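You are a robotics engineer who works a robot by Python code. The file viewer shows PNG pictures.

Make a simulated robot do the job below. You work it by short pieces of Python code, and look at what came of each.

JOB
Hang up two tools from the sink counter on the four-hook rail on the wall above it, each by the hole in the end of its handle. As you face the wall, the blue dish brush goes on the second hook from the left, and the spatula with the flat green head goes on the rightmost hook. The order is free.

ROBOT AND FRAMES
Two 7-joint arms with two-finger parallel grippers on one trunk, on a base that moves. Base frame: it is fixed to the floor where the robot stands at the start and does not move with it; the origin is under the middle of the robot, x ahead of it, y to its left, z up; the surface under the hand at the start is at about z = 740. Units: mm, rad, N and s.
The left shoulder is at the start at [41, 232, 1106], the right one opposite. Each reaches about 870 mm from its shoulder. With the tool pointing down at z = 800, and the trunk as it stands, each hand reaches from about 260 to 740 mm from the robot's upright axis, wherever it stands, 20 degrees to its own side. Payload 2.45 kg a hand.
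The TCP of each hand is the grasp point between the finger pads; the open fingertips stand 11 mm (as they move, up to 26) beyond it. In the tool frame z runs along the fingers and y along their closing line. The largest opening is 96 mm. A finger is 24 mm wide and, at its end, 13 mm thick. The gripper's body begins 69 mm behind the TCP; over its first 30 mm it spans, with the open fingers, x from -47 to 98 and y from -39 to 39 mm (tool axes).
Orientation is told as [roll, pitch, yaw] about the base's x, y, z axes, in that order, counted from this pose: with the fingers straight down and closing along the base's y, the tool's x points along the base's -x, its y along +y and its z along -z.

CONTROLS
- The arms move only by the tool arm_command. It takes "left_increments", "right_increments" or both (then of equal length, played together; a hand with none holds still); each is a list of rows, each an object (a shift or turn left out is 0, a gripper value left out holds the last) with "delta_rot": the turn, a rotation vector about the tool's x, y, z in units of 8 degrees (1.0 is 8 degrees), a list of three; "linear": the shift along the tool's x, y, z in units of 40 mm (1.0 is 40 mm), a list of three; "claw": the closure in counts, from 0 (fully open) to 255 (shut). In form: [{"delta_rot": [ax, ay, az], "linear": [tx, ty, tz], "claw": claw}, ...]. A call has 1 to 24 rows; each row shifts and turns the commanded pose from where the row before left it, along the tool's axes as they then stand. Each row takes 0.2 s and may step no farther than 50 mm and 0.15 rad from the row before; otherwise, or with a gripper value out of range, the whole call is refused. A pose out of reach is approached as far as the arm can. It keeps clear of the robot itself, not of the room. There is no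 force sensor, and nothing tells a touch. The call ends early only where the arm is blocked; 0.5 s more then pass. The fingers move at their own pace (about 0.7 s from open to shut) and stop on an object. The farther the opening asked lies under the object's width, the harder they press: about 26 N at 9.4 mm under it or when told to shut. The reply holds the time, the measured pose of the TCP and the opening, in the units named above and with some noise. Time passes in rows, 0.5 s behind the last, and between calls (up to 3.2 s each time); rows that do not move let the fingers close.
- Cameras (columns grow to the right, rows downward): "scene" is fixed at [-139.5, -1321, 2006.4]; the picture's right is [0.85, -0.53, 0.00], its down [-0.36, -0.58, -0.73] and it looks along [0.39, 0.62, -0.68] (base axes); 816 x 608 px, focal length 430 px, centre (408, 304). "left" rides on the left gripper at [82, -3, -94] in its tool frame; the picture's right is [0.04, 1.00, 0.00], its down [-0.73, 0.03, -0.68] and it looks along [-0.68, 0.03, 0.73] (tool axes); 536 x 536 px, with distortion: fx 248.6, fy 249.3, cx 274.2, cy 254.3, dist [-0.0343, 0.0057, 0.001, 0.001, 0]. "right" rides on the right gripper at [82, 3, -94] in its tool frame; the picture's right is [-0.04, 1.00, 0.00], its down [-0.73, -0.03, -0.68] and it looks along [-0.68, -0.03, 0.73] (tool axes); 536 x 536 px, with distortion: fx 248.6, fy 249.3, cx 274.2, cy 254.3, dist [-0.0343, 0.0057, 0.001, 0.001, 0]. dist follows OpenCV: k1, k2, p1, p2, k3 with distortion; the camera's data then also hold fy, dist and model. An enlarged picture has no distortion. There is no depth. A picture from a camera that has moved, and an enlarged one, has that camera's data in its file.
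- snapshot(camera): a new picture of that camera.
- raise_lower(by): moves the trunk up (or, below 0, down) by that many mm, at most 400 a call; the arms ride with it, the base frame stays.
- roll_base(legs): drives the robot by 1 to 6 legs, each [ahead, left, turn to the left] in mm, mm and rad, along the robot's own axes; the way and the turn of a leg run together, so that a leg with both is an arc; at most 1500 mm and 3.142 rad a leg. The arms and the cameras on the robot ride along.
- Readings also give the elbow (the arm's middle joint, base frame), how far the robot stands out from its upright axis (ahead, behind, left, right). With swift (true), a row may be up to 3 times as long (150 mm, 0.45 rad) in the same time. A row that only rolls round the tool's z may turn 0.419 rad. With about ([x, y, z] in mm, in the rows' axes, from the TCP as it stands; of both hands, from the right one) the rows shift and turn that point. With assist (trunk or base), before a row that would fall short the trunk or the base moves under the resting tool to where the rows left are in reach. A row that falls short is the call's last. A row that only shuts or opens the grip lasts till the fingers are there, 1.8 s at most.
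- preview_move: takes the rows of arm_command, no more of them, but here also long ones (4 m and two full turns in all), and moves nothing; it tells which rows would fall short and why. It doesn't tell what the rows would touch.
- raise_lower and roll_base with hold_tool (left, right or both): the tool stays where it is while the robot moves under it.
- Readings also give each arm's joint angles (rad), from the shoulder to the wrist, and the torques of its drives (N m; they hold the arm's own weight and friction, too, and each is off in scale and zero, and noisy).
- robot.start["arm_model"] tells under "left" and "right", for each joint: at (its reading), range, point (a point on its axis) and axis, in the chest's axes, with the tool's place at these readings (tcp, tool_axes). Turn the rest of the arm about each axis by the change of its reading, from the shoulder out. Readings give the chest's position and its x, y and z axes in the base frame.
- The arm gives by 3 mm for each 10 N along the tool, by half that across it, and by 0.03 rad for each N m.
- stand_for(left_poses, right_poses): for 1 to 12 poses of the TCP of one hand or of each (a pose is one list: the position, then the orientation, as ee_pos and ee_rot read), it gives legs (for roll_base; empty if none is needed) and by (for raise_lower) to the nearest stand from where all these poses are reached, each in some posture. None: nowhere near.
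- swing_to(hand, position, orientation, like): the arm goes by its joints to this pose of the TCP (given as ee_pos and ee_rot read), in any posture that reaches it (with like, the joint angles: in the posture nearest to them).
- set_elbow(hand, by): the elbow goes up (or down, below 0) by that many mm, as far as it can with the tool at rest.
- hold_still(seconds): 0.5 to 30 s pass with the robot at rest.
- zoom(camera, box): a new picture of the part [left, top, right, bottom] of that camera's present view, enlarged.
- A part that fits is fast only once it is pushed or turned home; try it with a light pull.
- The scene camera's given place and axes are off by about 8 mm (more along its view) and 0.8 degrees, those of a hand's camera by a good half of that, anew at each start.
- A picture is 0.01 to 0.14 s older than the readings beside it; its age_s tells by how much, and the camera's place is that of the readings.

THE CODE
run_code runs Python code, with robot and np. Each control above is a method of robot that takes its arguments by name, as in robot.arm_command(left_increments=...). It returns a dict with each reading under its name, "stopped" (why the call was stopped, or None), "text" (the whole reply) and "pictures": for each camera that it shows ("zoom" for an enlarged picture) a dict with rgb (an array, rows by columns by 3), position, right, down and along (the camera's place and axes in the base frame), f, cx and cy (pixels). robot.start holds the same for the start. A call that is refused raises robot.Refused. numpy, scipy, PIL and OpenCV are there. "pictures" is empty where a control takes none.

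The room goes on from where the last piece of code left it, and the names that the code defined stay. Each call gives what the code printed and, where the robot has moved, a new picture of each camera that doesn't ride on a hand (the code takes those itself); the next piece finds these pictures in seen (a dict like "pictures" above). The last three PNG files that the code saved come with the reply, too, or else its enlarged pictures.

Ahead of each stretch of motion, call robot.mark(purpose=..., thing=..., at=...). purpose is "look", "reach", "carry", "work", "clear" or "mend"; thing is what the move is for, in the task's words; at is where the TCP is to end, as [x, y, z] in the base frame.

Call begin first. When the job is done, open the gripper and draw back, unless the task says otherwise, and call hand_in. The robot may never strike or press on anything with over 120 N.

Request:
begin()

```text
The code runs in /workdir/runs/start0.
t: 0.0
left_ee_pos: [407.3, 367.5, 997.7]
left_ee_rot: [0.001, 0.003, 0.002]
left_finger_gap: 96.1
left_joint angles: [1.464, 1.267, -1.018, 2.028, -1.466, 1.916, -2.379]
left_joint torques: [8.16, 4.06, 8.54, -0.39, -0.05, 0.0, -0.05]
left_elbow: [166.9, 553.4, 1096.5]
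right_ee_pos: [369.6, -430.0, 997.6]
right_ee_rot: [0.0, 0.001, 0.001]
right_finger_gap: 96.2
right_joint angles: [0.885, 1.391, -0.38, 2.058, -1.491, 1.993, -2.538]
right_joint torques: [9.34, 10.13, 5.18, -0.73, 0.01, 0.0, 0.07]
right_elbow: [111.6, -568.3, 1077.3]
trunk travel left (down, up): [-275.0, 292.0]
robot x, y, heading: [-0.4, 4.9, 0.002]
stands out: [461.0, 310.0, 627.0, 642.0]
chest position: [23.3, -0.6, 1106.6]
chest axes: [[0.9948, 0.0, -0.1018], [0.0, 1.0, 0.0003], [0.1018, -0.0003, 0.9948]]
at 0 s; pictures: scene
```

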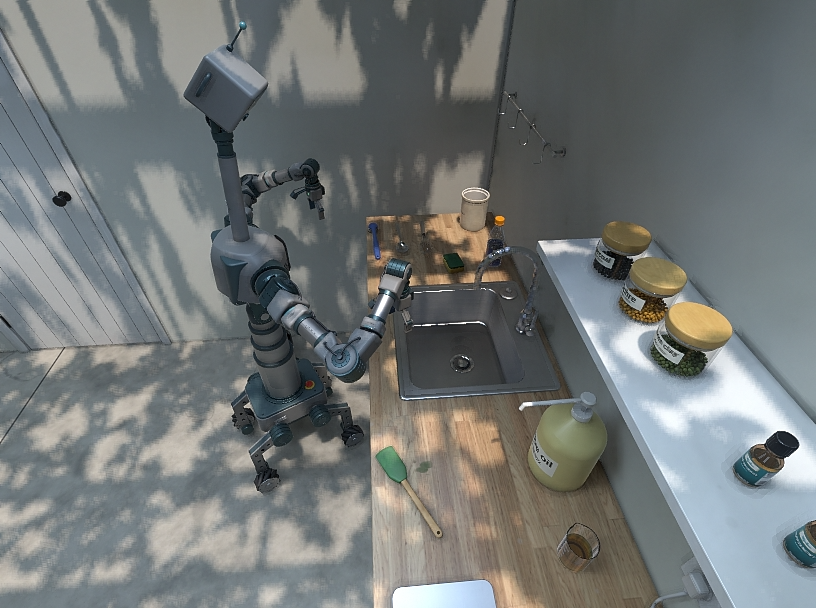

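```python
import json
from PIL import Image
print(robot.start.keys())
print(robot.start['arm_model'])
print({k:v for k,v in robot.start['pictures']['scene'].items() if k!='rgb'})
def save(p,name):
    Image.fromarray(np.asarray(p['rgb']).astype(np.uint8)).save(name)
z1=robot.zoom(camera='scene',box=[480,75,590,185])
z2=robot.zoom(camera='scene',box=[350,180,510,300])
z3=robot.zoom(camera='scene',box=[350,430,480,560])
for i,z in enumerate([z1,z2,z3]):
    print({k:v for k,v in z['pictures']['zoom'].items() if k!='rgb'}, z['pictures']['zoom']['rgb'].shape)
    save(z['pictures']['zoom'],f'z{i}.png')
```

```text
dict_keys(['stopped', 'text', 't', 'left_ee_pos', 'left_ee_rot', 'left_finger_gap', 'left_joint angles', 'left_joint torques', 'left_elbow', 'right_ee_pos', 'right_ee_rot', 'right_finger_gap', 'right_joint angles', 'right_joint torques', 'right_elbow', 'trunk travel left (down, up)', 'robot x, y, heading', 'stands out', 'chest position', 'chest axes', 'pictures', 'arm_model'])
{'left': {'at': [1.46381, 1.26728, -1.01683, 2.02825, -1.46608, 1.91602, -2.37871], 'range': [[-1.15192, 2.96706], [-0.40143, 2.56563], [-2.56563, 2.56563], [0.03491, 2.51327], [-2.86234, 2.86234], [-2.00713, 2.00713], [-3.00197, 3.00197]], 'point': [[16.3, 161.8, 0.9], [16.3, 232.7, 0.9], [46.9, 331.0, -2.3], [144.6, 552.5, 3.5], [229.3, 509.3, 49.9], [367.6, 369.4, 137.8], [373.3, 369.4, 83.1]], 'axis': [[0.0, -1.0, 0.0003], [0.1036, 0.0003, 0.9946], [-0.2972, -0.9543, 0.0313], [0.4112, -0.1575, -0.8979], [-0.6419, 0.6493, -0.4078], [0.6867, 0.7235, 0.0711], [-0.1038, 0.0008, 0.9946]], 'slides': [False, False, False, False, False, False, False], 'tcp': [389.1, 369.3, -67.7], 'tool_axes': [[-0.9946, -0.001, -0.1038], [-0.0009, 1.0, -0.0009], [0.1038, -0.0008, -0.9946]]}, 'right': {'at': [0.88506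, 1.3919, -0.38135, 2.05722, -1.48981, 1.99247, -2.53736], 'range': [[-1.15192, 2.96706], [-0.40143, 2.56563], [-2.56563, 2.56563], [0.03491, 2.51327], [-2.86234, 2.86234], [-2.00713, 2.00713], [-3.00197, 3.00197]], 'point': [[16.3, -161.1, 1.0], [16.3, -232.0, 1.0], [30.5, -333.4, -10.5], [90.2, -567.8, -22.5], [177.6, -540.7, 30.6], [329.4, -429.0, 135.0], [335.1, -429.0, 80.3]], 'axis': [[0.0, -1.0, 0.0003], [-0.6308, -0.0002, -0.7759], [0.138, -0.9841, -0.112], [-0.4739, -0.1649, 0.865], [0.7043, 0.5186, 0.4848], [-0.5652, 0.8228, -0.0592], [0.1036, -0.0004, -0.9946]], 'slides': [False, False, False, False, False, False, False], 'tcp': [350.8, -429.1, -70.5], 'tool_axes': [[-0.9946, -0.0001, -0.1036], [-0.0001, 1.0, -0.0004], [0.1036, -0.0004, -0.9946]]}}
{'position': array([ -139.5, -1321. ,  2006.4]), 'right': array([ 0.8498, -0.527 ,  0.    ]), 'down': array([-0.3582, -0.5776, -0.7335]), 'along': array([ 0.3866,  0.6234, -0.6797]), 'f': 430.1, 'cx': 408.0, 'cy': 304.0, 'age_s': 0.106}
{'position': array([ -139.5, -1321. ,  2006.4]), 'right': array([ 0.8498, -0.527 ,  0.    ]), 'down': array([-0.3582, -0.5776, -0.7335]), 'along': array([ 0.3866,  0.6234, -0.6797]), 'f': 2377.1, 'cx': -294.0, 'cy': 1265.7, 'age_s': 0.106} (608, 816, 3)
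{'position': array([ -139.5, -1321. ,  2006.4]), 'right': array([ 0.8498, -0.527 ,  0.    ]), 'down': array([-0.3582, -0.5776, -0.7335]), 'along': array([ 0.3866,  0.6234, -0.6797]), 'f': 2179.0, 'cx': 296.5, 'cy': 628.3, 'age_s': 0.106} (608, 816, 3)
{'position': array([ -139.5, -1321. ,  2006.4]), 'right': array([ 0.8498, -0.527 ,  0.    ]), 'down': array([-0.3582, -0.5776, -0.7335]), 'along': array([ 0.3866,  0.6234, -0.6797]), 'f': 2011.4, 'cx': 375.3, 'cy': -589.3, 'age_s': 0.106} (608, 816, 3)
at 0 s; pictures: z0.png, z1.png, z2.png
```

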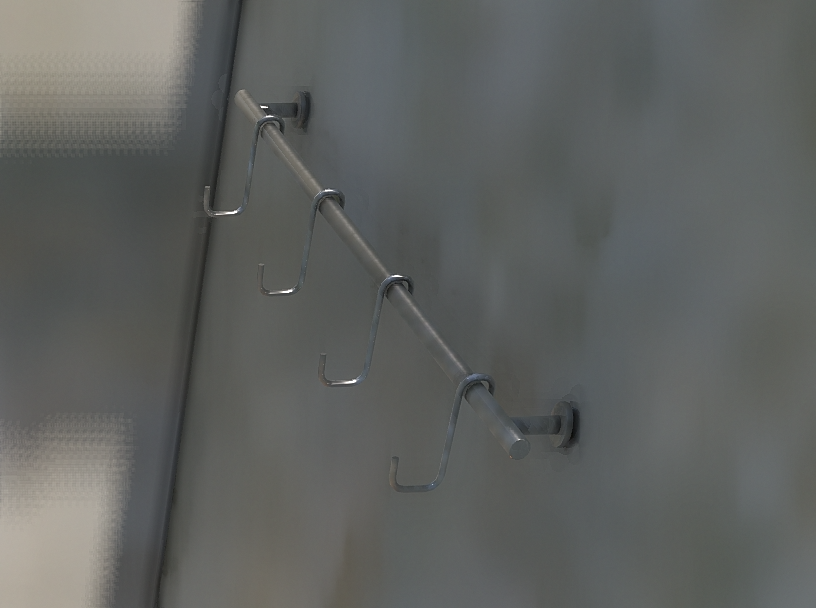

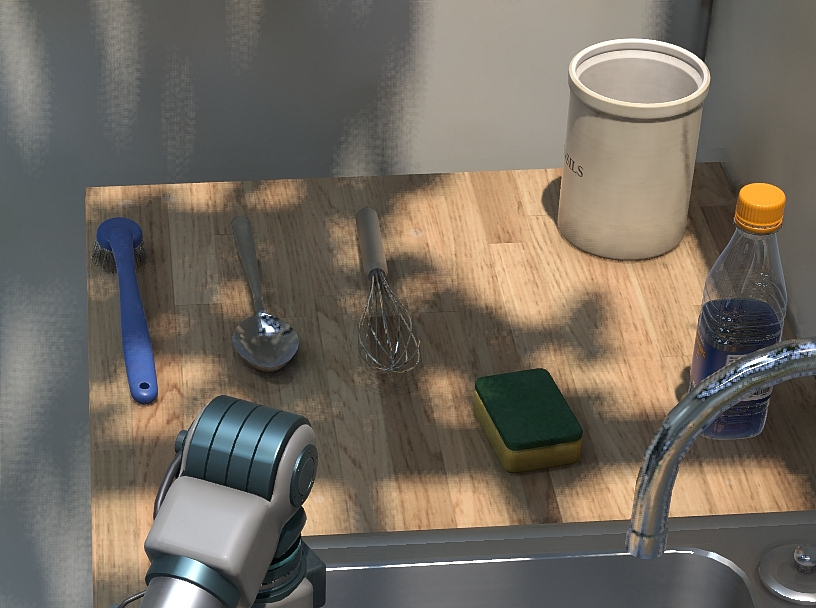

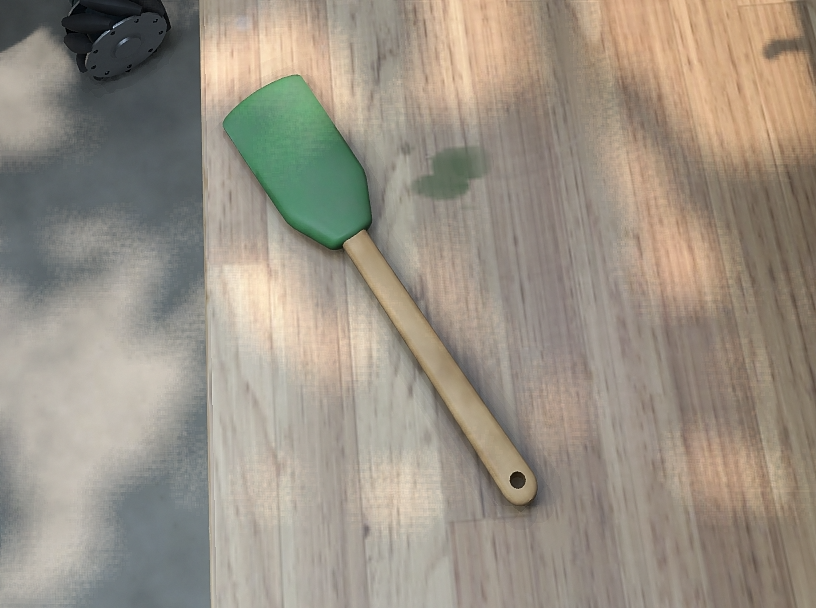

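```python
L0=robot.snapshot(camera='left')['pictures']['left']
R0=robot.snapshot(camera='right')['pictures']['right']
S0=robot.start['pictures']['scene']
for p in (L0,R0): print({k:v for k,v in p.items() if k!='rgb'})
save(L0,'L0.png'); save(R0,'R0.png')
def ray(p,u,v):
    if 'dist' in p and p['dist'] is not None:
        import cv2
        K=np.array([[p['f'],0,p['cx']],[0,p.get('fy',p['f']),p['cy']],[0,0,1.]])
        x,y=cv2.undistortPoints(np.array([[[u,v]]],float),K,np.array(p['dist'],float))[0,0]
    else:
        x=(u-p['cx'])/p['f']; y=(v-p['cy'])/p.get('fy',p['f'])
    d=np.array(p['right'])*x+np.array(p['down'])*y+np.array(p['along'])
    return np.array(p['position'],float), d/np.linalg.norm(d)
def onz(p,u,v,z):
    o,d=ray(p,u,v); return o+d*(z-o[2])/d[2]
Z1,Z2,Z3=[z['pictures']['zoom'] for z in (z1,z2,z3)]
for n,p,u,v in [('brush hole',Z2,145,385),('brush head',Z2,119,232),('corner',Z2,86,187),('corner2',Z2,722,163),('edge',Z2,92,560),('sp hole',Z3,517,480),('sp tip',Z3,260,96),('sp neck',Z3,355,238),('edge',Z3,200,5),('edge',Z3,211,600),('crock',Z2,623,235),('bottle',Z2,730,420)]:
    print(n,onz(p,u,v,740).round())
```

```text
{'position': array([ 325.2,  365.5, 1091. ]), 'right': array([-4.150e-02,  9.992e-01, -5.000e-04]), 'down': array([0.7338, 0.0307, 0.6786]), 'along': array([ 0.6781,  0.0279, -0.7344]), 'f': 248.6, 'cx': 274.2, 'cy': 254.3, 'fy': 249.3, 'dist': array([-0.0343,  0.0057,  0.001 ,  0.001 ,  0.    ]), 'model': 'radial', 'age_s': 0.094}
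{'position': array([ 287.6, -425.7, 1092.2]), 'right': array([4.100e-02, 9.992e-01, 1.000e-04]), 'down': array([ 0.7347, -0.0302,  0.6777]), 'along': array([ 0.6772, -0.0278, -0.7354]), 'f': 248.6, 'cx': 274.2, 'cy': 254.3, 'fy': 249.3, 'dist': array([-0.0343,  0.0057,  0.001 ,  0.001 ,  0.    ]), 'model': 'radial', 'age_s': 0.101}
brush hole [639. 214. 740.]
brush head [747. 467. 740.]
corner [759. 566. 740.]
corner2 [1383.  238.  740.]
edge [474.  11. 740.]
sp hole [ 164. -990.  740.]
sp tip [ 155. -699.  740.]
sp neck [ 158. -816.  740.]
edge [ 153. -617.  740.]
edge [ -20. -951.  740.]
crock [1199.  180.  740.]
bottle [1086. -129.  740.]
at 0 s; pictures: L0.png, R0.png
```

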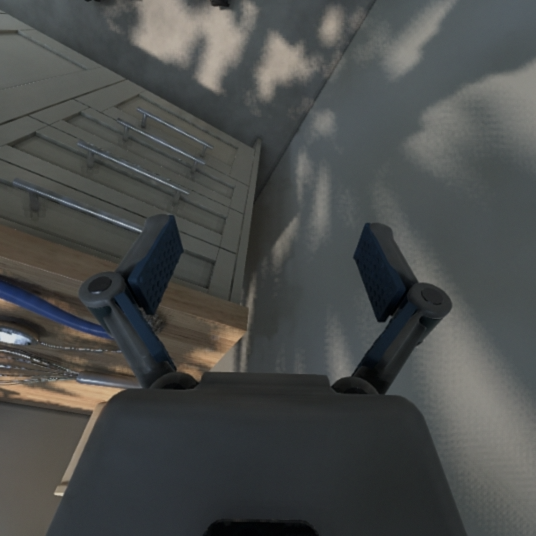

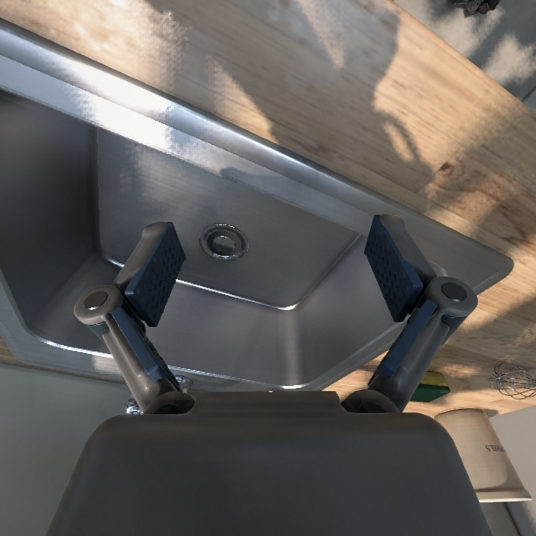

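```python
def zm(cam,box,name=None):
    p=robot.zoom(camera=cam,box=box)['pictures']['zoom']
    if name: save(p,name)
    return p
def tri(obs):
    A=np.zeros((3,3));b=np.zeros(3);rs=[]
    for p,u,v in obs:
        o,d=ray(p,u,v);M=np.eye(3)-np.outer(d,d);A+=M;b+=M@o;rs.append((o,d))
    x=np.linalg.solve(A,b)
    return x,[round(float(np.linalg.norm(np.cross(x-o,d))),1) for o,d in rs]
def proj(p,X):
    X=np.array(X,float);d=X-np.array(p['position'])
    x=d@p['right']/(d@p['along']);y=d@p['down']/(d@p['along'])
    if p.get('dist') is not None:
        k1,k2,p1,p2,k3=p['dist'];r2=x*x+y*y;s=1+k1*r2+k2*r2*r2+k3*r2**3
        x,y=x*s+2*p1*x*y+p2*(r2+2*x*x),y*s+p1*(r2+2*y*y)+2*p2*x*y
    return np.array([p['f']*x+p['cx'],p.get('fy',p['f'])*y+p['cy']])
LZ=zm('left',[0,220,270,450],'a.png')
RZ=zm('right',[380,300,536,520],'b.png')
SZ=zm('scene',[380,230,580,410],'c.png')
for p in (LZ,RZ,SZ): print({k:v for k,v in p.items() if k!='rgb'})
```

```text
{'position': array([ 325.2,  365.5, 1091. ]), 'right': array([-4.150e-02,  9.992e-01, -5.000e-04]), 'down': array([0.7338, 0.0307, 0.6786]), 'along': array([ 0.6781,  0.0279, -0.7344]), 'f': 469.3, 'cx': 543.9, 'cy': 109.0, 'age_s': 0.094}
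{'position': array([ 287.6, -425.7, 1092.2]), 'right': array([4.100e-02, 9.992e-01, 1.000e-04]), 'down': array([ 0.7347, -0.0302,  0.6777]), 'along': array([ 0.6772, -0.0278, -0.7354]), 'f': 576.5, 'cx': -151.7, 'cy': -106.3, 'age_s': 0.101}
{'position': array([ -139.5, -1321. ,  2006.4]), 'right': array([ 0.8498, -0.527 ,  0.    ]), 'down': array([-0.3582, -0.5776, -0.7335]), 'along': array([ 0.3866,  0.6234, -0.6797]), 'f': 1452.7, 'cx': 164.8, 'cy': 250.0, 'age_s': 0.106}
at 0 s; pictures: a.png, b.png, c.png
```

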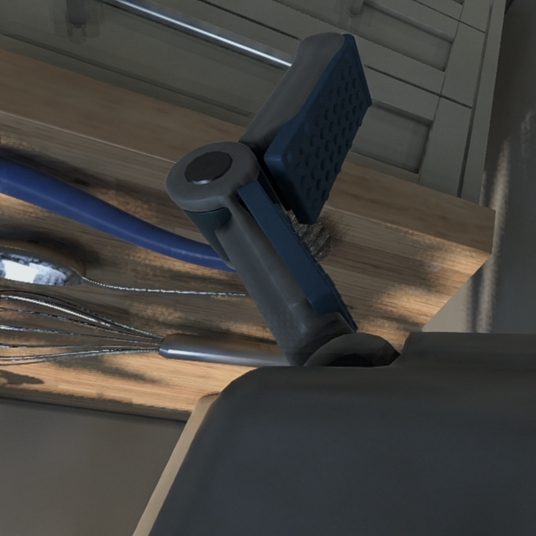

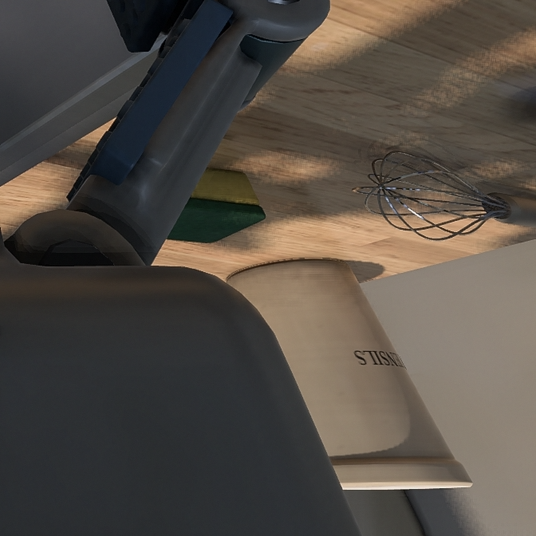

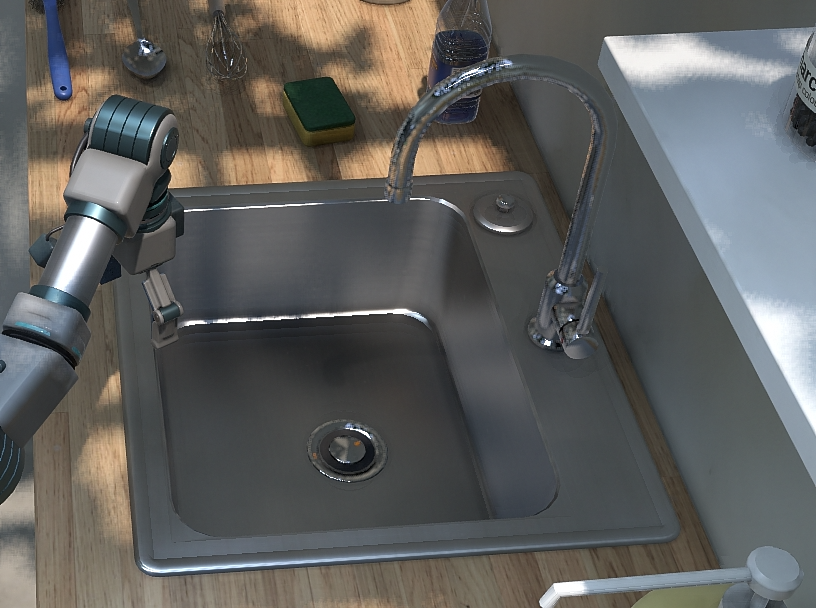

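```python
print('corner',tri([(LZ,493,254),(Z2,86,187)]))
print('drain',tri([(R0,224,242),(SZ,346,449)]))
print('whisk neck',tri([(RZ,505,206),(Z2,376,272),(LZ,163,347)]))
print('whisk neck',tri([(RZ,505,206),(LZ,163,347)]))
print('sponge corner',tri([(RZ,264,213),(Z2,476,378)]))
```

```text
corner (array([652.73490777, 338.37222126, 897.1135408 ]), [4.5, 4.5])
drain (array([ 589.30742094, -534.84371765,  724.98390803]), [0.3, 0.3])
whisk neck (array([779.88987821,  42.22638669, 926.67010418]), [10.5, 11.0, 1.2])
whisk neck (array([773.35452669,  48.46703132, 931.3114544 ]), [1.4, 1.4])
sponge corner (array([ 756.83160715, -148.25896413,  936.40742823]), [8.0, 8.0])
at 0 s; pictures: none, as the robot has not moved
```

```python
H=900
pts={}
for n,p,u,v,z in [('brush hole',Z2,145,385,915),('brush head',Z2,119,232,940),('corner',Z2,86,187,H),('corner2',Z2,722,163,H),('edge',Z2,92,560,H),('sp hole',Z3,517,480,H+8),('sp tip',Z3,260,96,H+8),('sp neck',Z3,355,238,H+8),('edge2',Z3,200,5,H),('edge3',Z3,211,600,H),('crock',Z2,623,235,H),('bottle',Z2,730,420,H),('back',SZ,720,560,H),('back2',SZ,505,80,H),('faucet',SZ,548,335,H),('oil',S0,558,470,H),('spoon',Z2,265,345,H+5),('spoon2',Z2,238,218,H+5)]:
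    pts[n]=onz(p,u,v,z);print(n,pts[n].round())
d=pts['corner']-pts['edge3'];d/=np.linalg.norm(d);print(d,np.degrees(np.arctan2(d[0],d[1])))
d2=pts['corner2']-pts['back'];d2/=np.linalg.norm(d2);print(d2,np.degrees(np.arctan2(d2[0],d2[1])))
th=-np.arctan2(d[0],d[1])
N=np.array([np.cos(th),np.sin(th),0]);T=np.array([-np.sin(th),np.cos(th),0])
def W(x): x=np.array(x);return np.array([x@N,x@T,x[2]])
for n in pts: print(n,W(pts[n]).round())
def onn(p,u,v,n):
    o,d=ray(p,u,v); return o+d*(n-o@N)/(d@N)
wall=W(pts['corner2'])[0]
for n,u,v in [('mountL',303,109),('mountR',570,424)]:
    print(n,W(onn(Z1,u,v,wall)).round())
```

```text
brush hole [531.   2. 915.]
brush head [607. 185. 940.]
corner [646. 327. 900.]
corner2 [1191.   41.  900.]
edge [ 396. -157.  900.]
sp hole [  123. -1034.   908.]
sp tip [ 116. -781.  908.]
sp neck [ 119. -883.  908.]
edge2 [ 116. -706.  900.]
edge3 [ -35. -998.  900.]
crock [1030.  -10.  900.]
bottle [ 931. -280.  900.]
back [ 701. -926.  900.]
back2 [1030. -264.  900.]
faucet [ 764. -631.  900.]
oil [  486. -1072.   900.]
spoon [654.  10. 905.]
spoon2 [737. 197. 905.]
[0.4568431  0.88954729 0.        ] 27.183585187497084
[0.45248688 0.89177106 0.        ] 26.9033518090955
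brush hole [472. 244. 915.]
brush head [456. 442. 940.]
corner [425. 586. 900.]
corner2 [1041.  580.  900.]
edge [424.  42. 900.]
sp hole [ 582. -864.  908.]
sp tip [ 460. -642.  908.]
sp neck [ 509. -731.  908.]
edge2 [ 425. -575.  900.]
edge3 [ 425. -904.  900.]
crock [921. 462. 900.]
bottle [956. 177. 900.]
back [1046. -503.  900.]
back2 [1036.  236.  900.]
faucet [ 968. -213.  900.]
oil [ 922. -731.  900.]
spoon [577. 308. 905.]
spoon2 [566. 512. 905.]
mountL [1041.  500. 1467.]
mountR [1041.  -39. 1471.]
at 0 s; pictures: none, as the robot has not moved
```

```python
def ont(p,u,v,t):
    o,d=ray(p,u,v); return o+d*(t-o@T)/(d@T)
print('rail R',W(onz(Z1,518,448,1470)).round(),'rail L',W(onz(Z1,242,96,1470)).round())
hooks=[((270,124),(250,180),(238,212),(208,212),(207,187)),((330,199),(305,265),(292,292),(263,291),(261,265)),((397,286),(370,350),(355,382),(323,381),(323,355)),((476,385),(445,455),(430,488),(395,487),(395,458))]
for h in hooks:
    c=W(onz(Z1,*h[0],1470));print(c.round(),[W(ont(Z1,*q,c[1])).round() for q in h[1:]])
a=zm('scene',[525,135,571,170],'a.png');b=zm('scene',[497,100,543,135],'b.png');c=zm('scene',[355,215,415,265],'c.png')
HA,HB,BZ=a,b,c
```

```text
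rail R [1005.  -63. 1470.] rail L [1002.  522. 1470.]
[1007.  461. 1470.] [array([ 999.,  461., 1433.]), array([ 993.,  461., 1412.]), array([ 972.,  461., 1412.]), array([ 969.,  461., 1429.])]
[1008.  313. 1470.] [array([ 999.,  313., 1429.]), array([ 993.,  313., 1411.]), array([ 973.,  313., 1413.]), array([ 969.,  313., 1429.])]
[1007.  164. 1470.] [array([ 998.,  164., 1432.]), array([ 993.,  164., 1412.]), array([ 972.,  164., 1414.]), array([ 969.,  164., 1430.])]
[1008.   18. 1470.] [array([ 999.,   18., 1430.]), array([ 995.,   18., 1411.]), array([ 974.,   18., 1412.]), array([ 971.,   18., 1429.])]
at 0 s; pictures: a.png, b.png, c.png
```

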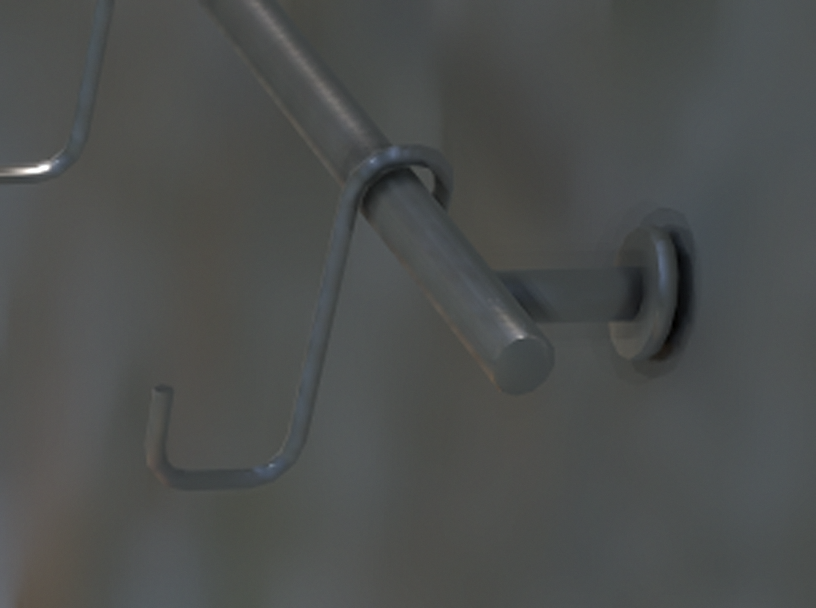

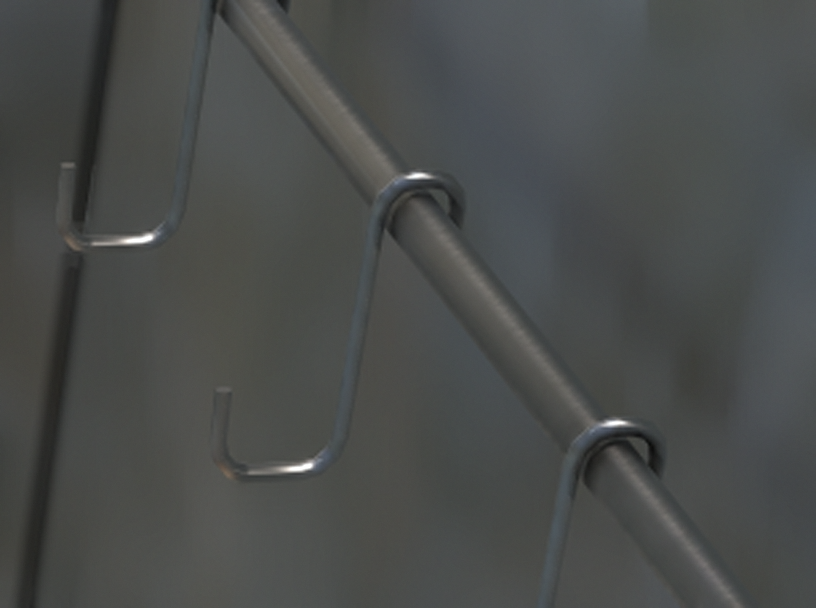

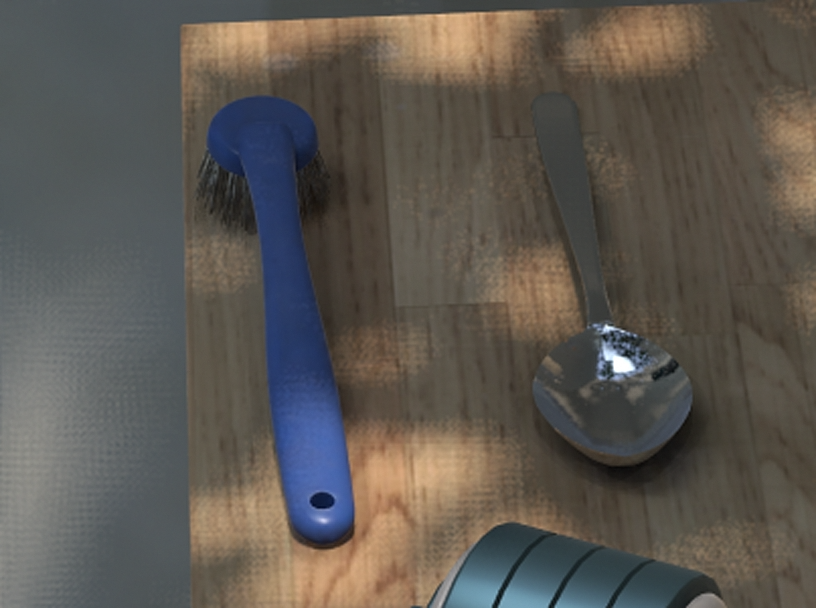

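```python
a=zm('scene',[205,350,395,500],'a.png');BASEZ=a
b=zm('left',[60,0,400,340],'b.png');CABZ=b
for n,u,v,z in [('wall floor',175,342,0),('wall floor',300,333,0),('wall floor',360,331,0),('wheel RR',267,480,60),('wheel FR',352,436,60),('wheel RL',243,422,60)]:
    x=onz(S0,u,v,z);print(n,x.round(),W(x).round())
for n,u,v,z in [('wall floor',372,5,0),('wall floor',300,127,0)]:
    x=onz(L0,u,v,z);print(n,x.round(),W(x).round())
print('shelf back',W(onn(S0,598,238,1041)).round(), W(onn(S0,816,420,1041)).round())
zs=W(onn(S0,598,238,1041))[2]
print('shelf front',W(onz(S0,538,241,zs)).round())
print('bottle top',W(ont(Z2,760,195,177)).round(),'crock top',W(ont(Z2,638,73,462)).round(),'faucet top',W(ont(SZ,510,60,-213)).round(),W(ont(SZ,398,200,-213)).round())
```

```text
wall floor [-424.  991.   -0.] [-829.  688.   -0.]
wall floor [271. 651.   0.] [-57. 703.   0.]
wall floor [605. 465.   0.] [326. 690.   0.]
wheel RR [-216. -209.   60.] [ -97. -285.   60.]
wheel FR [ 218. -214.   60.] [291. -91.  60.]
wheel RL [-223.  153.   60.] [-268.   34.   60.]
wall floor [249. 670.   0.] [-85. 710.   0.]
wall floor [622. 483.   0.] [333. 714.   0.]
shelf back [1041. -355. 1379.] [1041. -971. 1509.]
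shelf front [ 883. -355. 1379.]
bottle top [ 950.  177. 1116.] crock top [ 917.  462. 1066.] faucet top [ 868. -213. 1258.] [ 785. -213. 1101.]
at 0 s; pictures: a.png, b.png
```

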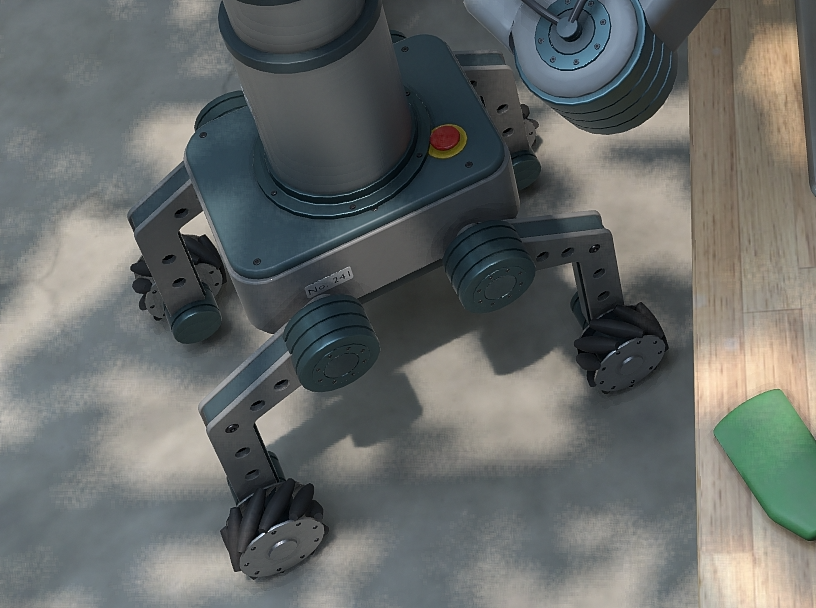

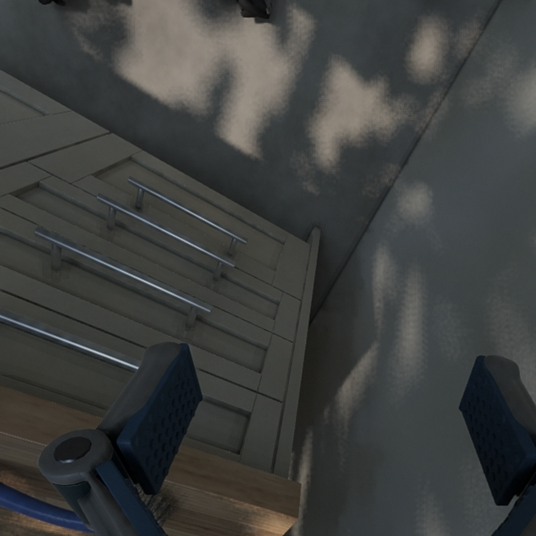

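```python
from scipy.spatial.transform import Rotation as Rot
def B(w): return N*w[0]+T*w[1]+np.array([0,0,w[2]])
for u,v in [(242,5),(160,600)]:
    print('corner',W(onn(Z1,u,v,1041)).round(),W(ont(Z1,u,v,700)).round())
print('side panel bottom',W(onz(CABZ,316,228,0)).round(), 'door bottom',W(onz(CABZ,308,243,100)).round(),W(onz(CABZ,0,70,100)).round())
for u,v in [(131,180),(246,242),(99,197),(234,265),(37,231),(210,310)]:
    print([W(onn(CABZ,u,v,n)).round() for n in (400,415)])
R0m=np.array([[-1,0,0],[0,1,0],[0,0,-1.]])
def rpy2R(r): return Rot.from_euler('xyz',r).as_matrix()@R0m
def R2rpy(R): return Rot.from_matrix(R@R0m.T).as_euler('xyz')
print(np.round(rpy2R(robot.start['left_ee_rot']),3))
Zup=np.array([0,0,1.])
def grip_R(hdir,normal,g):
    # hdir: along the handle toward the hole; normal: up-face normal; g: tilt
    z=-normal*np.cos(g)+hdir*np.sin(g); x=hdir*np.cos(g)+normal*np.sin(g)
    return np.column_stack([x,np.cross(z,x),z])
def hang_pose(holeW,phi,g,d,yaw=0):
    n=N*np.cos(yaw)+T*np.sin(yaw)
    h=n*np.cos(phi)+Zup*np.sin(phi); nr=-n*np.sin(phi)+Zup*np.cos(phi)
    return B(holeW)-h*d, grip_R(h,nr,g)
def P6(p,R): return [*map(float,p),*map(float,R2rpy(R))]
for g in (15,25,35):
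  for hand,t in (('left',313),('right',18)):
    poses=[P6(*hang_pose([969,t,1445],np.radians(10),np.radians(g),80)),P6(*hang_pose([978,t,1414],np.radians(45),np.radians(g),80)),P6(*hang_pose([983,t,1412],np.radians(85),np.radians(g),80))]
    r=robot.stand_for(**{hand+'_poses':poses})
    print(g,hand,r['text'])
```

```text
corner [1041.  686. 1485.] [1045.  700. 1481.]
corner [1041.  682. 1000.] [1046.  700.  991.]
side panel bottom [457. 588.   0.] door bottom [469. 576. 100.] [ 470. -103.  100.]
[array([400., 263., 439.]), array([415., 252., 404.])]
[array([400., 449., 442.]), array([415., 447., 407.])]
[array([400., 261., 538.]), array([415., 250., 508.])]
[array([400., 448., 538.]), array([415., 447., 508.])]
[array([400., 260., 674.]), array([415., 248., 651.])]
[array([400., 447., 675.]), array([415., 446., 652.])]
[[-1.    -0.002 -0.003]
 [-0.002  1.     0.001]
 [ 0.003  0.001 -1.   ]]
15 left legs: [[150.0, 0.0, 0.0], [0.0, 0.0, -1.571]]
by: 200.0
15 right legs: [[150.0, -75.0, 0.0], [0.0, 0.0, 1.047]]
by: 200.0
25 left legs: [[150.0, 0.0, 0.0], [0.0, 0.0, -1.571]]
by: 200.0
25 right legs: [[150.0, 75.0, 0.0], [0.0, 0.0, 0.524]]
by: 200.0
35 left legs: [[150.0, 0.0, 0.0], [0.0, 0.0, -1.571]]
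by: 200.0
35 right legs: [[75.0, -75.0, 0.0], [0.0, 0.0, 0.524]]
by: 200.0
at 0 s; pictures: scene
```

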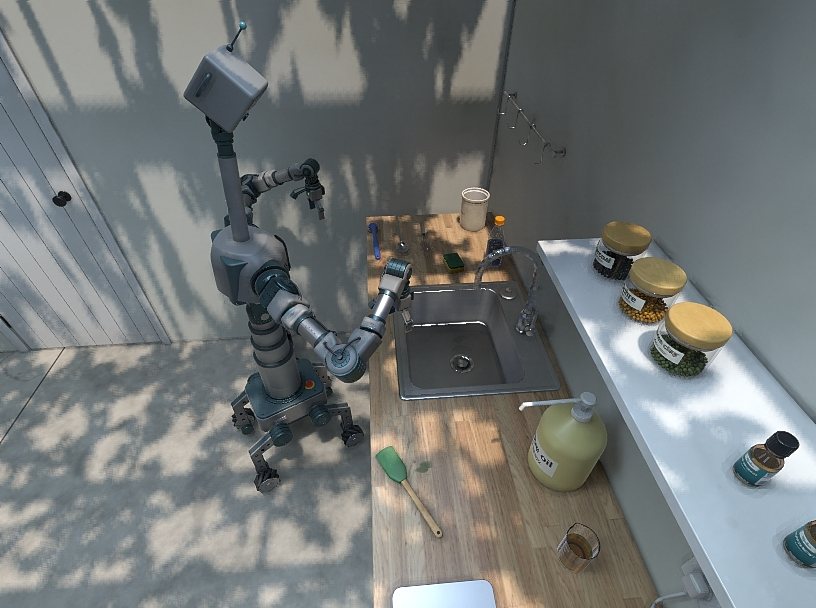

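```python
from scipy.optimize import least_squares
AM=robot.start['arm_model']
def fk(hand,q):
    m=AM[hand];R=np.eye(3);p=np.zeros(3);pts=[]
    for i in range(7):
        a=np.array(m['axis'][i]);a=a/np.linalg.norm(a);c=np.array(m['point'][i])
        pts.append(R@c+p)
        Ri=Rot.from_rotvec(a*(q[i]-m['at'][i])).as_matrix()
        p=R@(c-Ri@c)+p;R=R@Ri
    return R@np.array(m['tcp'])+p,R@np.array(m['tool_axes']).T,pts
def ik(hand,p,R,cp,cR,q0,w=3):
    pc=cR.T@(p-cp);Rc=cR.T@R;rg=np.array(AM[hand]['range'])
    def f(q):
        a,b,_=fk(hand,q)
        return np.r_[a-pc,300*Rot.from_matrix(b.T@Rc).as_rotvec(),w*0.3*(q-q0)]
    s=least_squares(f,np.clip(q0,rg[:,0]+.01,rg[:,1]-.01),bounds=(rg[:,0],rg[:,1]))
    a,b,pts=fk(hand,s.x)
    return s.x,np.linalg.norm(s.fun[:6]),cR@pts[3]+cp,np.linalg.norm(pts[5]-pts[1])
cR0=np.array(robot.start['chest axes']).T;cp0=np.array(robot.start['chest position'])
def chest(n,t,hd,up):
    Rz=Rot.from_euler('z',th+np.radians(hd)).as_matrix()
    return B([n,t,0])+Rz@np.array([23.3,0,1106.6+up]),Rz@cR0
np.set_printoptions(suppress=True,precision=3,linewidth=160)
q0=np.array(robot.start['left_joint angles'])
hb=pts['brush hole']-pts['brush head'];hb[2]=0;hb/=np.linalg.norm(hb)
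pg=pts['brush hole']-65*hb;pg[2]=930
Rg=grip_R(hb,Zup,np.radians(7))
qg,e,el,ds=ik('left',pg,Rg,cp0,cR0,q0);print('grasp',qg,round(e,1),W(el).round(),round(ds))
hs=pts['sp hole']-pts['sp neck'];hs[2]=0;hs/=np.linalg.norm(hs)
for hd,n,t in [(-60,70,230),(-75,110,270),(-90,160,330),(-90,160,250)]:
    print(hd,n,t)
    cp,cR=chest(n,t,hd,250);q=qg
    for hw,phi in [([969,313,1445],12),([975,313,1414],45),([983,313,1412],85)]:
        p,R=hang_pose(hw,np.radians(phi),np.radians(10),65);p=p-20*R[:,2]
        q,e,el,ds=ik('left',p,R,cp,cR,q);print('  ',phi,q,round(e,1),W(el).round(),round(ds))
    for tt in (-400,-300):
        cp,cR=chest(n,tt,hd,250)
        p=pts['sp hole']-65*hs;p[2]=928
        q2,e,el,ds=ik('left',p,grip_R(hs,Zup,np.radians(7)),cp,cR,qg);print('   spat',tt,q2,round(e,1),W(el).round(),round(ds))
```

```text
grasp [ 1.483  0.345 -1.186  1.384 -1.707  1.779 -0.967] 0.0 [ 181.  454. 1055.] 547
-60 70 230
   12 [ 2.503  1.372 -1.582  1.052 -2.129  2.007  0.459] 0.0 [ 610.  420. 1428.] 601
   45 [ 2.452  1.803 -1.738  1.734 -2.397  1.522  0.738] 0.0 [ 571.  510. 1317.] 474
   85 [ 2.967  2.23  -2.11   1.773 -2.862  0.764  0.479] 55.2 [ 522.  487. 1169.] 465
   spat -400 [ 0.992  0.494 -1.055  1.236 -2.239  1.406  0.595] 0.0 [ 539. -469. 1170.] 573
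   spat -300 [ 1.26   0.097 -1.276  0.441 -2.013  1.192  0.332] 0.0 [ 455. -492. 1227.] 657
-75 110 270
   12 [ 2.513  0.414  1.223  1.341  1.047  1.361 -0.638] 0.0 [ 554.  148. 1589.] 555
   45 [ 2.173  0.32   1.317  1.941  2.013  1.044 -1.298] 0.0 [ 547.   63. 1515.] 424
   85 [ 2.967  0.646  1.711  1.984  2.862  1.2   -2.839] 43.2 [ 587.  281. 1601.] 413
   spat -400 [ 0.764  0.833 -0.92   1.606 -2.225  1.419  0.851] 0.0 [ 618. -479. 1171.] 503
   spat -300 [ 1.001  0.584 -1.025  1.154 -2.2    1.373  0.702] 0.0 [ 570. -472. 1182.] 586
-90 160 330
   12 [ 2.641  0.429  1.025  1.547  0.965  1.288 -0.698] 0.0 [ 559.  134. 1614.] 515
   45 [ 2.286  0.438  1.153  2.11   1.997  1.041 -1.411] 0.0 [ 564.   54. 1539.] 379
   85 [ 2.967  0.622  1.369  2.168  2.862  1.308 -2.666] 46.8 [ 617.  226. 1609.] 363
   spat -400 [ 0.752  1.213 -1.151  1.892 -2.129  1.2    1.232] 0.0 [ 704. -538. 1247.] 436
   spat -300 [ 0.78   0.934 -0.934  1.529 -2.153  1.355  0.99 ] 0.0 [ 654. -495. 1193.] 519
-90 160 250
   12 [ 2.878  0.456  0.961  1.5    0.816  1.206 -0.754] 0.0 [ 566.  122. 1640.] 525
   45 [ 2.604  0.52   1.03   2.062  1.943  0.986 -1.636] 0.0 [ 586.   54. 1594.] 392
   85 [ 2.967  0.732  1.218  2.122  2.862  1.393 -2.559] 19.3 [ 643.  157. 1586.] 376
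   spat -400 [ 0.752  1.213 -1.151  1.892 -2.129  1.2    1.232] 0.0 [ 704. -538. 1247.] 436
   spat -300 [ 0.78   0.934 -0.934  1.529 -2.153  1.355  0.99 ] 0.0 [ 654. -495. 1193.] 519
at 0 s; pictures: none, as the robot has not moved
```

```python
def rows_from(p0,R0,poses,claws=None):
    rows=[];p=np.array(p0,float);R=R0
    for i,(p1,R1) in enumerate(poses):
        r={'linear':[float(x) for x in R.T@(p1-p)/40],'delta_rot':[float(x) for x in Rot.from_matrix(R.T@R1).as_rotvec()/np.radians(8)]}
        if claws is not None and claws[i] is not None: r['claw']=int(round(claws[i]))
        rows.append(r);p=np.array(p1,float);R=R1
    return rows
pL0=np.array(robot.start['left_ee_pos']);RL0=rpy2R(robot.start['left_ee_rot'])
def emul(p,R,cp,cR): return cp0+cR0@cR.T@(p-cp), cR0@cR.T@R
def trial(hd,n,t,up,th_=313,g=10,verbose=False):
    cp,cR=chest(n,t,hd,up)
    seq=[(pg+[0,0,100],Rg)]
    for hw,phi in [([880,th_,1460],15),([969,th_,1445],15),([969,th_,1420],15),([975,th_,1414],45),([980,th_,1412],65),([983,th_,1412],85),([900,th_,1412],85)]:
        p,R=hang_pose(hw,np.radians(phi),np.radians(g),65);p=p-20*R[:,2]
        seq.append(emul(p,R,cp,cR))
    r=robot.preview_move(left_increments=rows_from(pL0,RL0,seq))
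    return r
r=trial(-60,70,230,250);print(r.keys());print(r['text'])
r=trial(-45,50,200,292);print(r['text'])
r=trial(-90,160,250,200);print(r['text'])
```

```text
dict_keys(['stopped', 'text', 'left hand would fall short', 'pictures'])
left hand would fall short: row 2, 3, 4, 7, 8 (row 2: joint 1, 6 at its end (1 is at the shoulder); short by 174.0 mm and 0.75 rad; another posture of the arm reaches the last pose; with assist the robot looks for a place from which the rows are in reach)
left hand would fall short: row 7, 8 (row 7: joint 5 at its end (1 is at the shoulder); short by 24.0 mm and 0.297 rad; another posture of the arm reaches the last pose; with assist the robot looks for a place from which the rows are in reach)
left hand would fall short: row 2, 3, 4, 5, 6, 7, 8 (row 2: joint 1, 6 at its end (1 is at the shoulder); short by 477.0 mm and 1.484 rad; another posture of the arm reaches the last pose; with assist the robot looks for a place from which the rows are in reach)
at 0 s; pictures: scene
```

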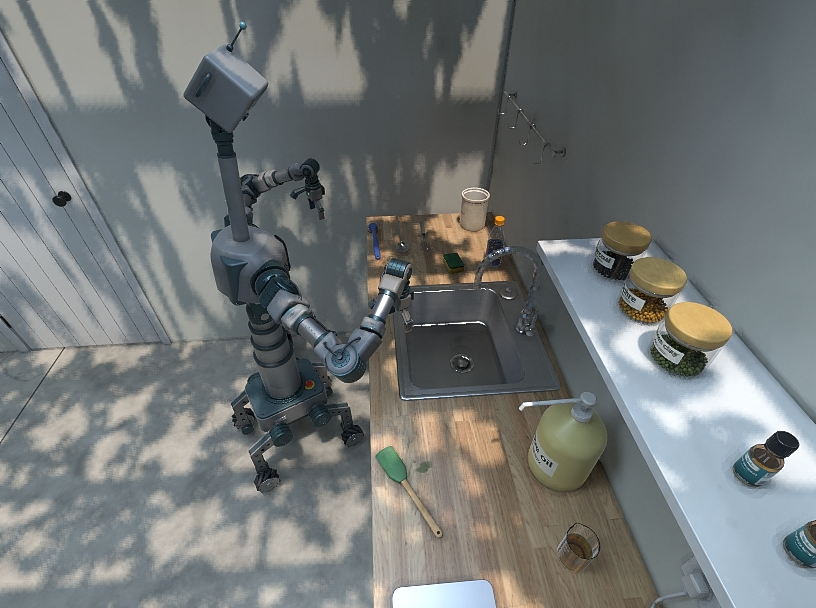

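```python
import time
def nmax(hd):
    a=np.radians(abs(hd));return 425-15-(285*np.cos(a)+225*np.sin(a))
t0=time.time()
for hd in (-30,-45,-60,-75):
  for up in (200,290):
    out=[]
    for t in (-150,-50,50,150,250):
        r=trial(hd,nmax(hd),t,up)
        s=r['left hand would fall short']
        out.append(f"{t}:{str(s)[:60]}")
    print(hd,round(nmax(hd)),up);print('   '+'\n   '.join(out))
    if time.time()-t0>100: break
print(time.time()-t0)
```

```text
-30 51 200
   -150:row 2, 3, 4, 5 (row 2: the arm is stretched; short by 35.0 m
   -50:row 3, 4, 5 (row 3: the arm is stretched; short by 74.0 mm a
   50:row 3, 4, 7, 8 (row 3: joint 4 at its end (1 is at the shoul
   150:row 3, 4, 7, 8 (row 3: the arm is stretched; short by 38.0 m
   250:row 3, 4, 7, 8 (row 3: the arm is stretched; short by 53.0 m
-30 51 290
   -150:row 3, 4, 5 (row 3: the arm is stretched; short by 67.0 mm a
   -50:row 3, 4 (row 3: the arm is stretched; short by 19.0 mm and 
   50:row 7, 8 (row 7: joint 5 at its end (1 is at the shoulder); 
   150:row 7, 8 (row 7: joint 5 at its end (1 is at the shoulder); 
   250:row 7, 8 (row 7: joint 5 at its end (1 is at the shoulder); 
-45 49 200
   -150:row 2, 3, 4, 5 (row 2: joint 1, 6 at its end (1 is at the sh
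   -50:row 2, 3, 4 (row 2: joint 1, 6 at its end (1 is at the shoul
   50:row 3, 7, 8 (row 3: the arm is stretched; short by 6.0 mm an
   150:row 7, 8 (row 7: joint 5 at its end (1 is at the shoulder); 
   250:row 7, 8 (row 7: joint 5 at its end (1 is at the shoulder); 
Traceback (most recent call last):
  File "code11", line 11, in <module>
    s=r['left hand would fall short']
      ~^^^^^^^^^^^^^^^^^^^^^^^^^^^^^^
KeyError: 'left hand would fall short'
at 0 s; pictures: scene
```

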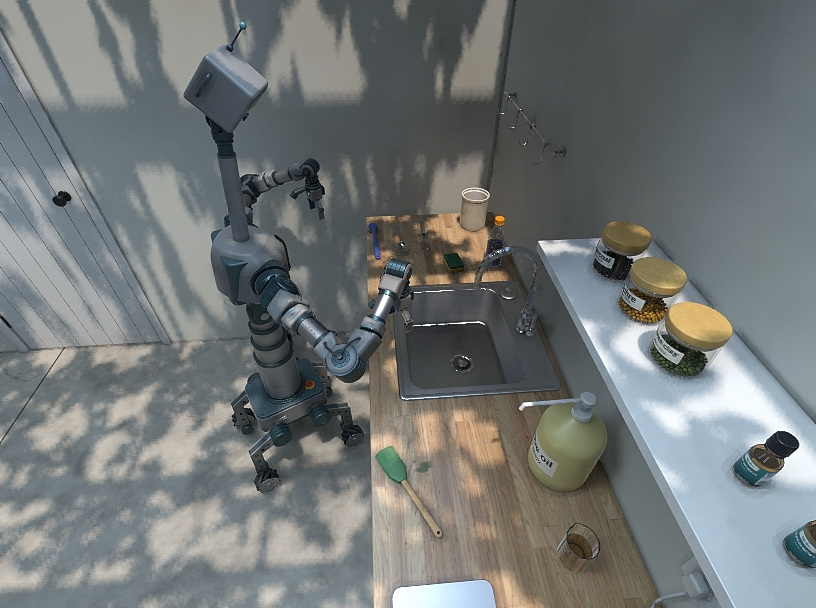

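```python
print(r)
def short(r):
    s=r.get('left hand would fall short')
    return 'OK' if s is None else s.split('(1 is')[0].split(';')[0][:60]
t0=time.time()
for hd in (-35,-45,-55,-65,-75):
  for up in (240,290):
    print(hd,round(nmax(hd)),up)
    for t in (-150,-75,0,75,150):
        print('    ',t,short(trial(hd,nmax(hd),t,up)))
print(time.time()-t0)
```

```text
{'stopped': None, 'text': 'every row is in reach', 'every row is in reach': '', 'pictures': {}}
-35 47 240
     -150 row 3, 4, 5 (row 3: the arm is stretched
     -75 row 3, 4, 7, 8 (row 3: the arm is stretched
     0 row 3, 4 (row 3: the arm is stretched
     75 row 3, 7, 8 (row 3: the arm is stretched
     150 row 7, 8 (row 7: joint 5 at its end 
-35 47 290
     -150 row 3, 4, 5 (row 3: the arm is stretched
     -75 row 3, 4 (row 3: the arm is stretched
     0 row 7 (row 7: joint 5 at its end 
     75 row 7, 8 (row 7: joint 5 at its end 
     150 row 7, 8 (row 7: joint 5 at its end 
-45 49 240
     -150 row 3, 4, 5 (row 3: the arm is stretched
     -75 row 3, 4 (row 3: the arm is stretched
     0 row 2 (row 2: joint 1, 6 at its end 
     75 row 7, 8 (row 7: joint 5 at its end 
     150 row 7, 8 (row 7: joint 5 at its end 
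-45 49 290
     -150 row 3, 4 (row 3: the arm is stretched
     -75 row 3 (row 3: the arm is stretched
     0 row 7 (row 7: joint 1, 5 at its end 
     75 row 7, 8 (row 7: joint 5 at its end 
     150 row 7, 8 (row 7: joint 5 at its end 
-55 62 240
     -150 row 3, 4, 5 (row 3: the arm is stretched
     -75 row 3 (row 3: the arm is stretched
     0 OK
     75 row 2 (row 2: joint 6 at its end 
     150 row 2, 3, 7, 8 (row 2: joint 1, 6 at its end 
-55 62 290
     -150 row 3, 4 (row 3: the arm is stretched
     -75 OK
     0 OK
     75 OK
     150 row 7, 8 (row 7: joint 5 at its end 
-65 86 240
     -150 row 3, 4, 5 (row 3: the arm is stretched
     -75 OK
     0 OK
     75 row 8 (row 8: joint 2, 5 at its end 
     150 row 2, 3, 4, 5, 7, 8 (row 2: joint 6 at its end 
-65 86 290
     -150 row 3, 4 (row 3: the arm is stretched
     -75 OK
     0 row 8 (row 8: joint 2 at its end 
     75 row 8 (row 8: joint 2, 5 at its end 
     150 row 7, 8 (row 7: joint 5 at its end 
-75 119 240
     -150 row 2, 3, 4, 5, 6, 7, 8 (row 2: joint 1, 6 at its end 
     -75 row 2, 3, 4, 5, 6, 7, 8 (row 2: joint 1, 6 at its end 
     0 row 2, 3, 4, 5, 6, 7, 8 (row 2: joint 1, 6 at its end 
     75 row 2, 3, 4, 5, 6, 7, 8 (row 2: joint 1, 6 at its end 
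     150 row 2, 3, 4, 5, 6, 7, 8 (row 2: joint 1, 6 at its end 
-75 119 290
     -150 row 2, 3, 4, 5, 6, 7, 8 (row 2: joint 1, 6 at its end 
     -75 row 2, 3, 4, 5, 6, 7, 8 (row 2: joint 1, 6 at its end 
     0 row 2, 3, 4, 5, 6, 7, 8 (row 2: joint 1, 6 at its end 
     75 row 2, 3, 4, 5, 6, 7, 8 (row 2: joint 1, 6 at its end 
     150 row 2, 3, 4, 5, 6, 7, 8 (row 2: joint 1, 6 at its end 
40.390034675598145
at 0 s; pictures: scene
```

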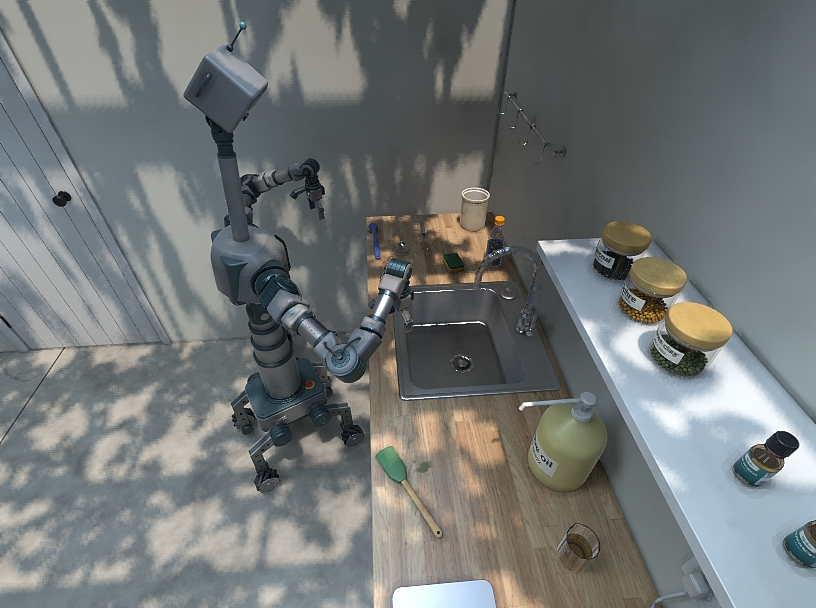

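```python
from scipy.spatial.transform import Slerp
state={'p':pL0.copy(),'R':RL0.copy(),'claw':0,'last':robot.start}
def meas(r=None):
    r=r or state['last'];return np.array(r['left_ee_pos']),rpy2R(r['left_ee_rot'])
def ease(s,k=0.6): return (1-k)*s+k*(0.5-0.5*np.cos(np.pi*s))
def line(p0,R0,p1,R1,n,ctrl=None,k=0.6):
    rv=Rot.from_matrix(R0.T@R1).as_rotvec();out=[]
    for i in range(1,n+1):
        s=ease(i/n,k)
        p=p0+(p1-p0)*s if ctrl is None else (1-s)**2*p0+2*s*(1-s)*ctrl+s*s*p1
        out.append((p,R0@Rot.from_rotvec(rv*s).as_matrix()))
    return out
def report(r):
    p,R=meas(r)
    print('stopped',r['stopped'],'| t',r['t'],'| W',W(p).round(1),'gap',r['left_finger_gap'],'| err',(W(p-state['p'])).round(1),Rot.from_matrix(state['R'].T@R).as_rotvec().round(3))
    print(' q',r['left_joint angles'],'elbowW',W(r['left_elbow']).round(),'tq',r['left_joint torques'],'chest',r['chest position'])
def play(poses,claws=None,check=True):
    rows=rows_from(state['p'],state['R'],poses,claws)
    if check:
        pv=robot.preview_move(left_increments=rows)
        if 'every row is in reach' not in pv: print('NOT MOVED:',pv['text']);return None
    r=robot.arm_command(left_increments=rows)
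    state['p'],state['R']=np.array(poses[-1][0],float),poses[-1][1];state['last']=r
    if claws is not None: state['claw']=claws[-1]
    report(r);return r
def snapL(name=None):
    p=robot.snapshot(camera='left')['pictures']['left']
    if name: save(p,name)
    return p
Rg=grip_R(hb,Zup,np.radians(6))
p1=pg+[0,0,95]-hb*5
robot.mark(purpose='reach',thing='blue dish brush',at=[float(x) for x in pg])
poses=line(state['p'],state['R'],p1,Rg,12,ctrl=(state['p']+p1)/2+[0,0,40])
r=play(poses,list(np.linspace(10,110,12)))
print(r['text'])
L1=snapL('a.png')
```

```text
stopped None | t 3.6 | W [ 463.1  315.2 1028.6] gap 54.0 | err [-3.1  1.   3.6] [-0.001 -0.003  0.001]
 q [1.822, 0.38, -1.424, 1.351, -1.389, 1.735, -0.956] elbowW [ 175.  461. 1163.] tq [14.45, 0.84, 9.15, -0.48, 0.1, -0.04, -0.05] chest [25.3, -1.5, 1108.7]
t: 3.6
left_ee_pos: [555.9, 68.8, 1028.6]
left_ee_rot: [0.001, 0.102, 1.177]
left_finger_gap: 54.0
left_joint angles: [1.822, 0.38, -1.424, 1.351, -1.389, 1.735, -0.956]
left_joint torques: [14.45, 0.84, 9.15, -0.48, 0.1, -0.04, -0.05]
left_elbow: [366.3, 330.0, 1162.8]
right_ee_pos: [370.2, -430.3, 998.3]
right_ee_rot: [0.002, 0.001, 0.001]
right_finger_gap: 96.2
right_joint angles: [0.878, 1.388, -0.374, 2.061, -1.492, 1.997, -2.532]
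right_joint torques: [8.9, 9.96, 5.17, -0.21, -0.02, -0.04, 0.05]
right_elbow: [111.6, -568.3, 1077.3]
left joints allow a turn about the tool's z of: [1.92, -4.014]
trunk travel left (down, up): [-275.0, 292.0]
robot x, y, heading: [-0.4, 4.9, 0.002]
stands out: [617.0, 309.0, 402.0, 644.0]
chest position: [25.3, -1.5, 1108.7]
chest axes: [[0.9949, 0.0002, -0.1013], [0.0001, 1.0, 0.0021], [0.1013, -0.0021, 0.9949]]
at 4 s; pictures: scene, a.png
```

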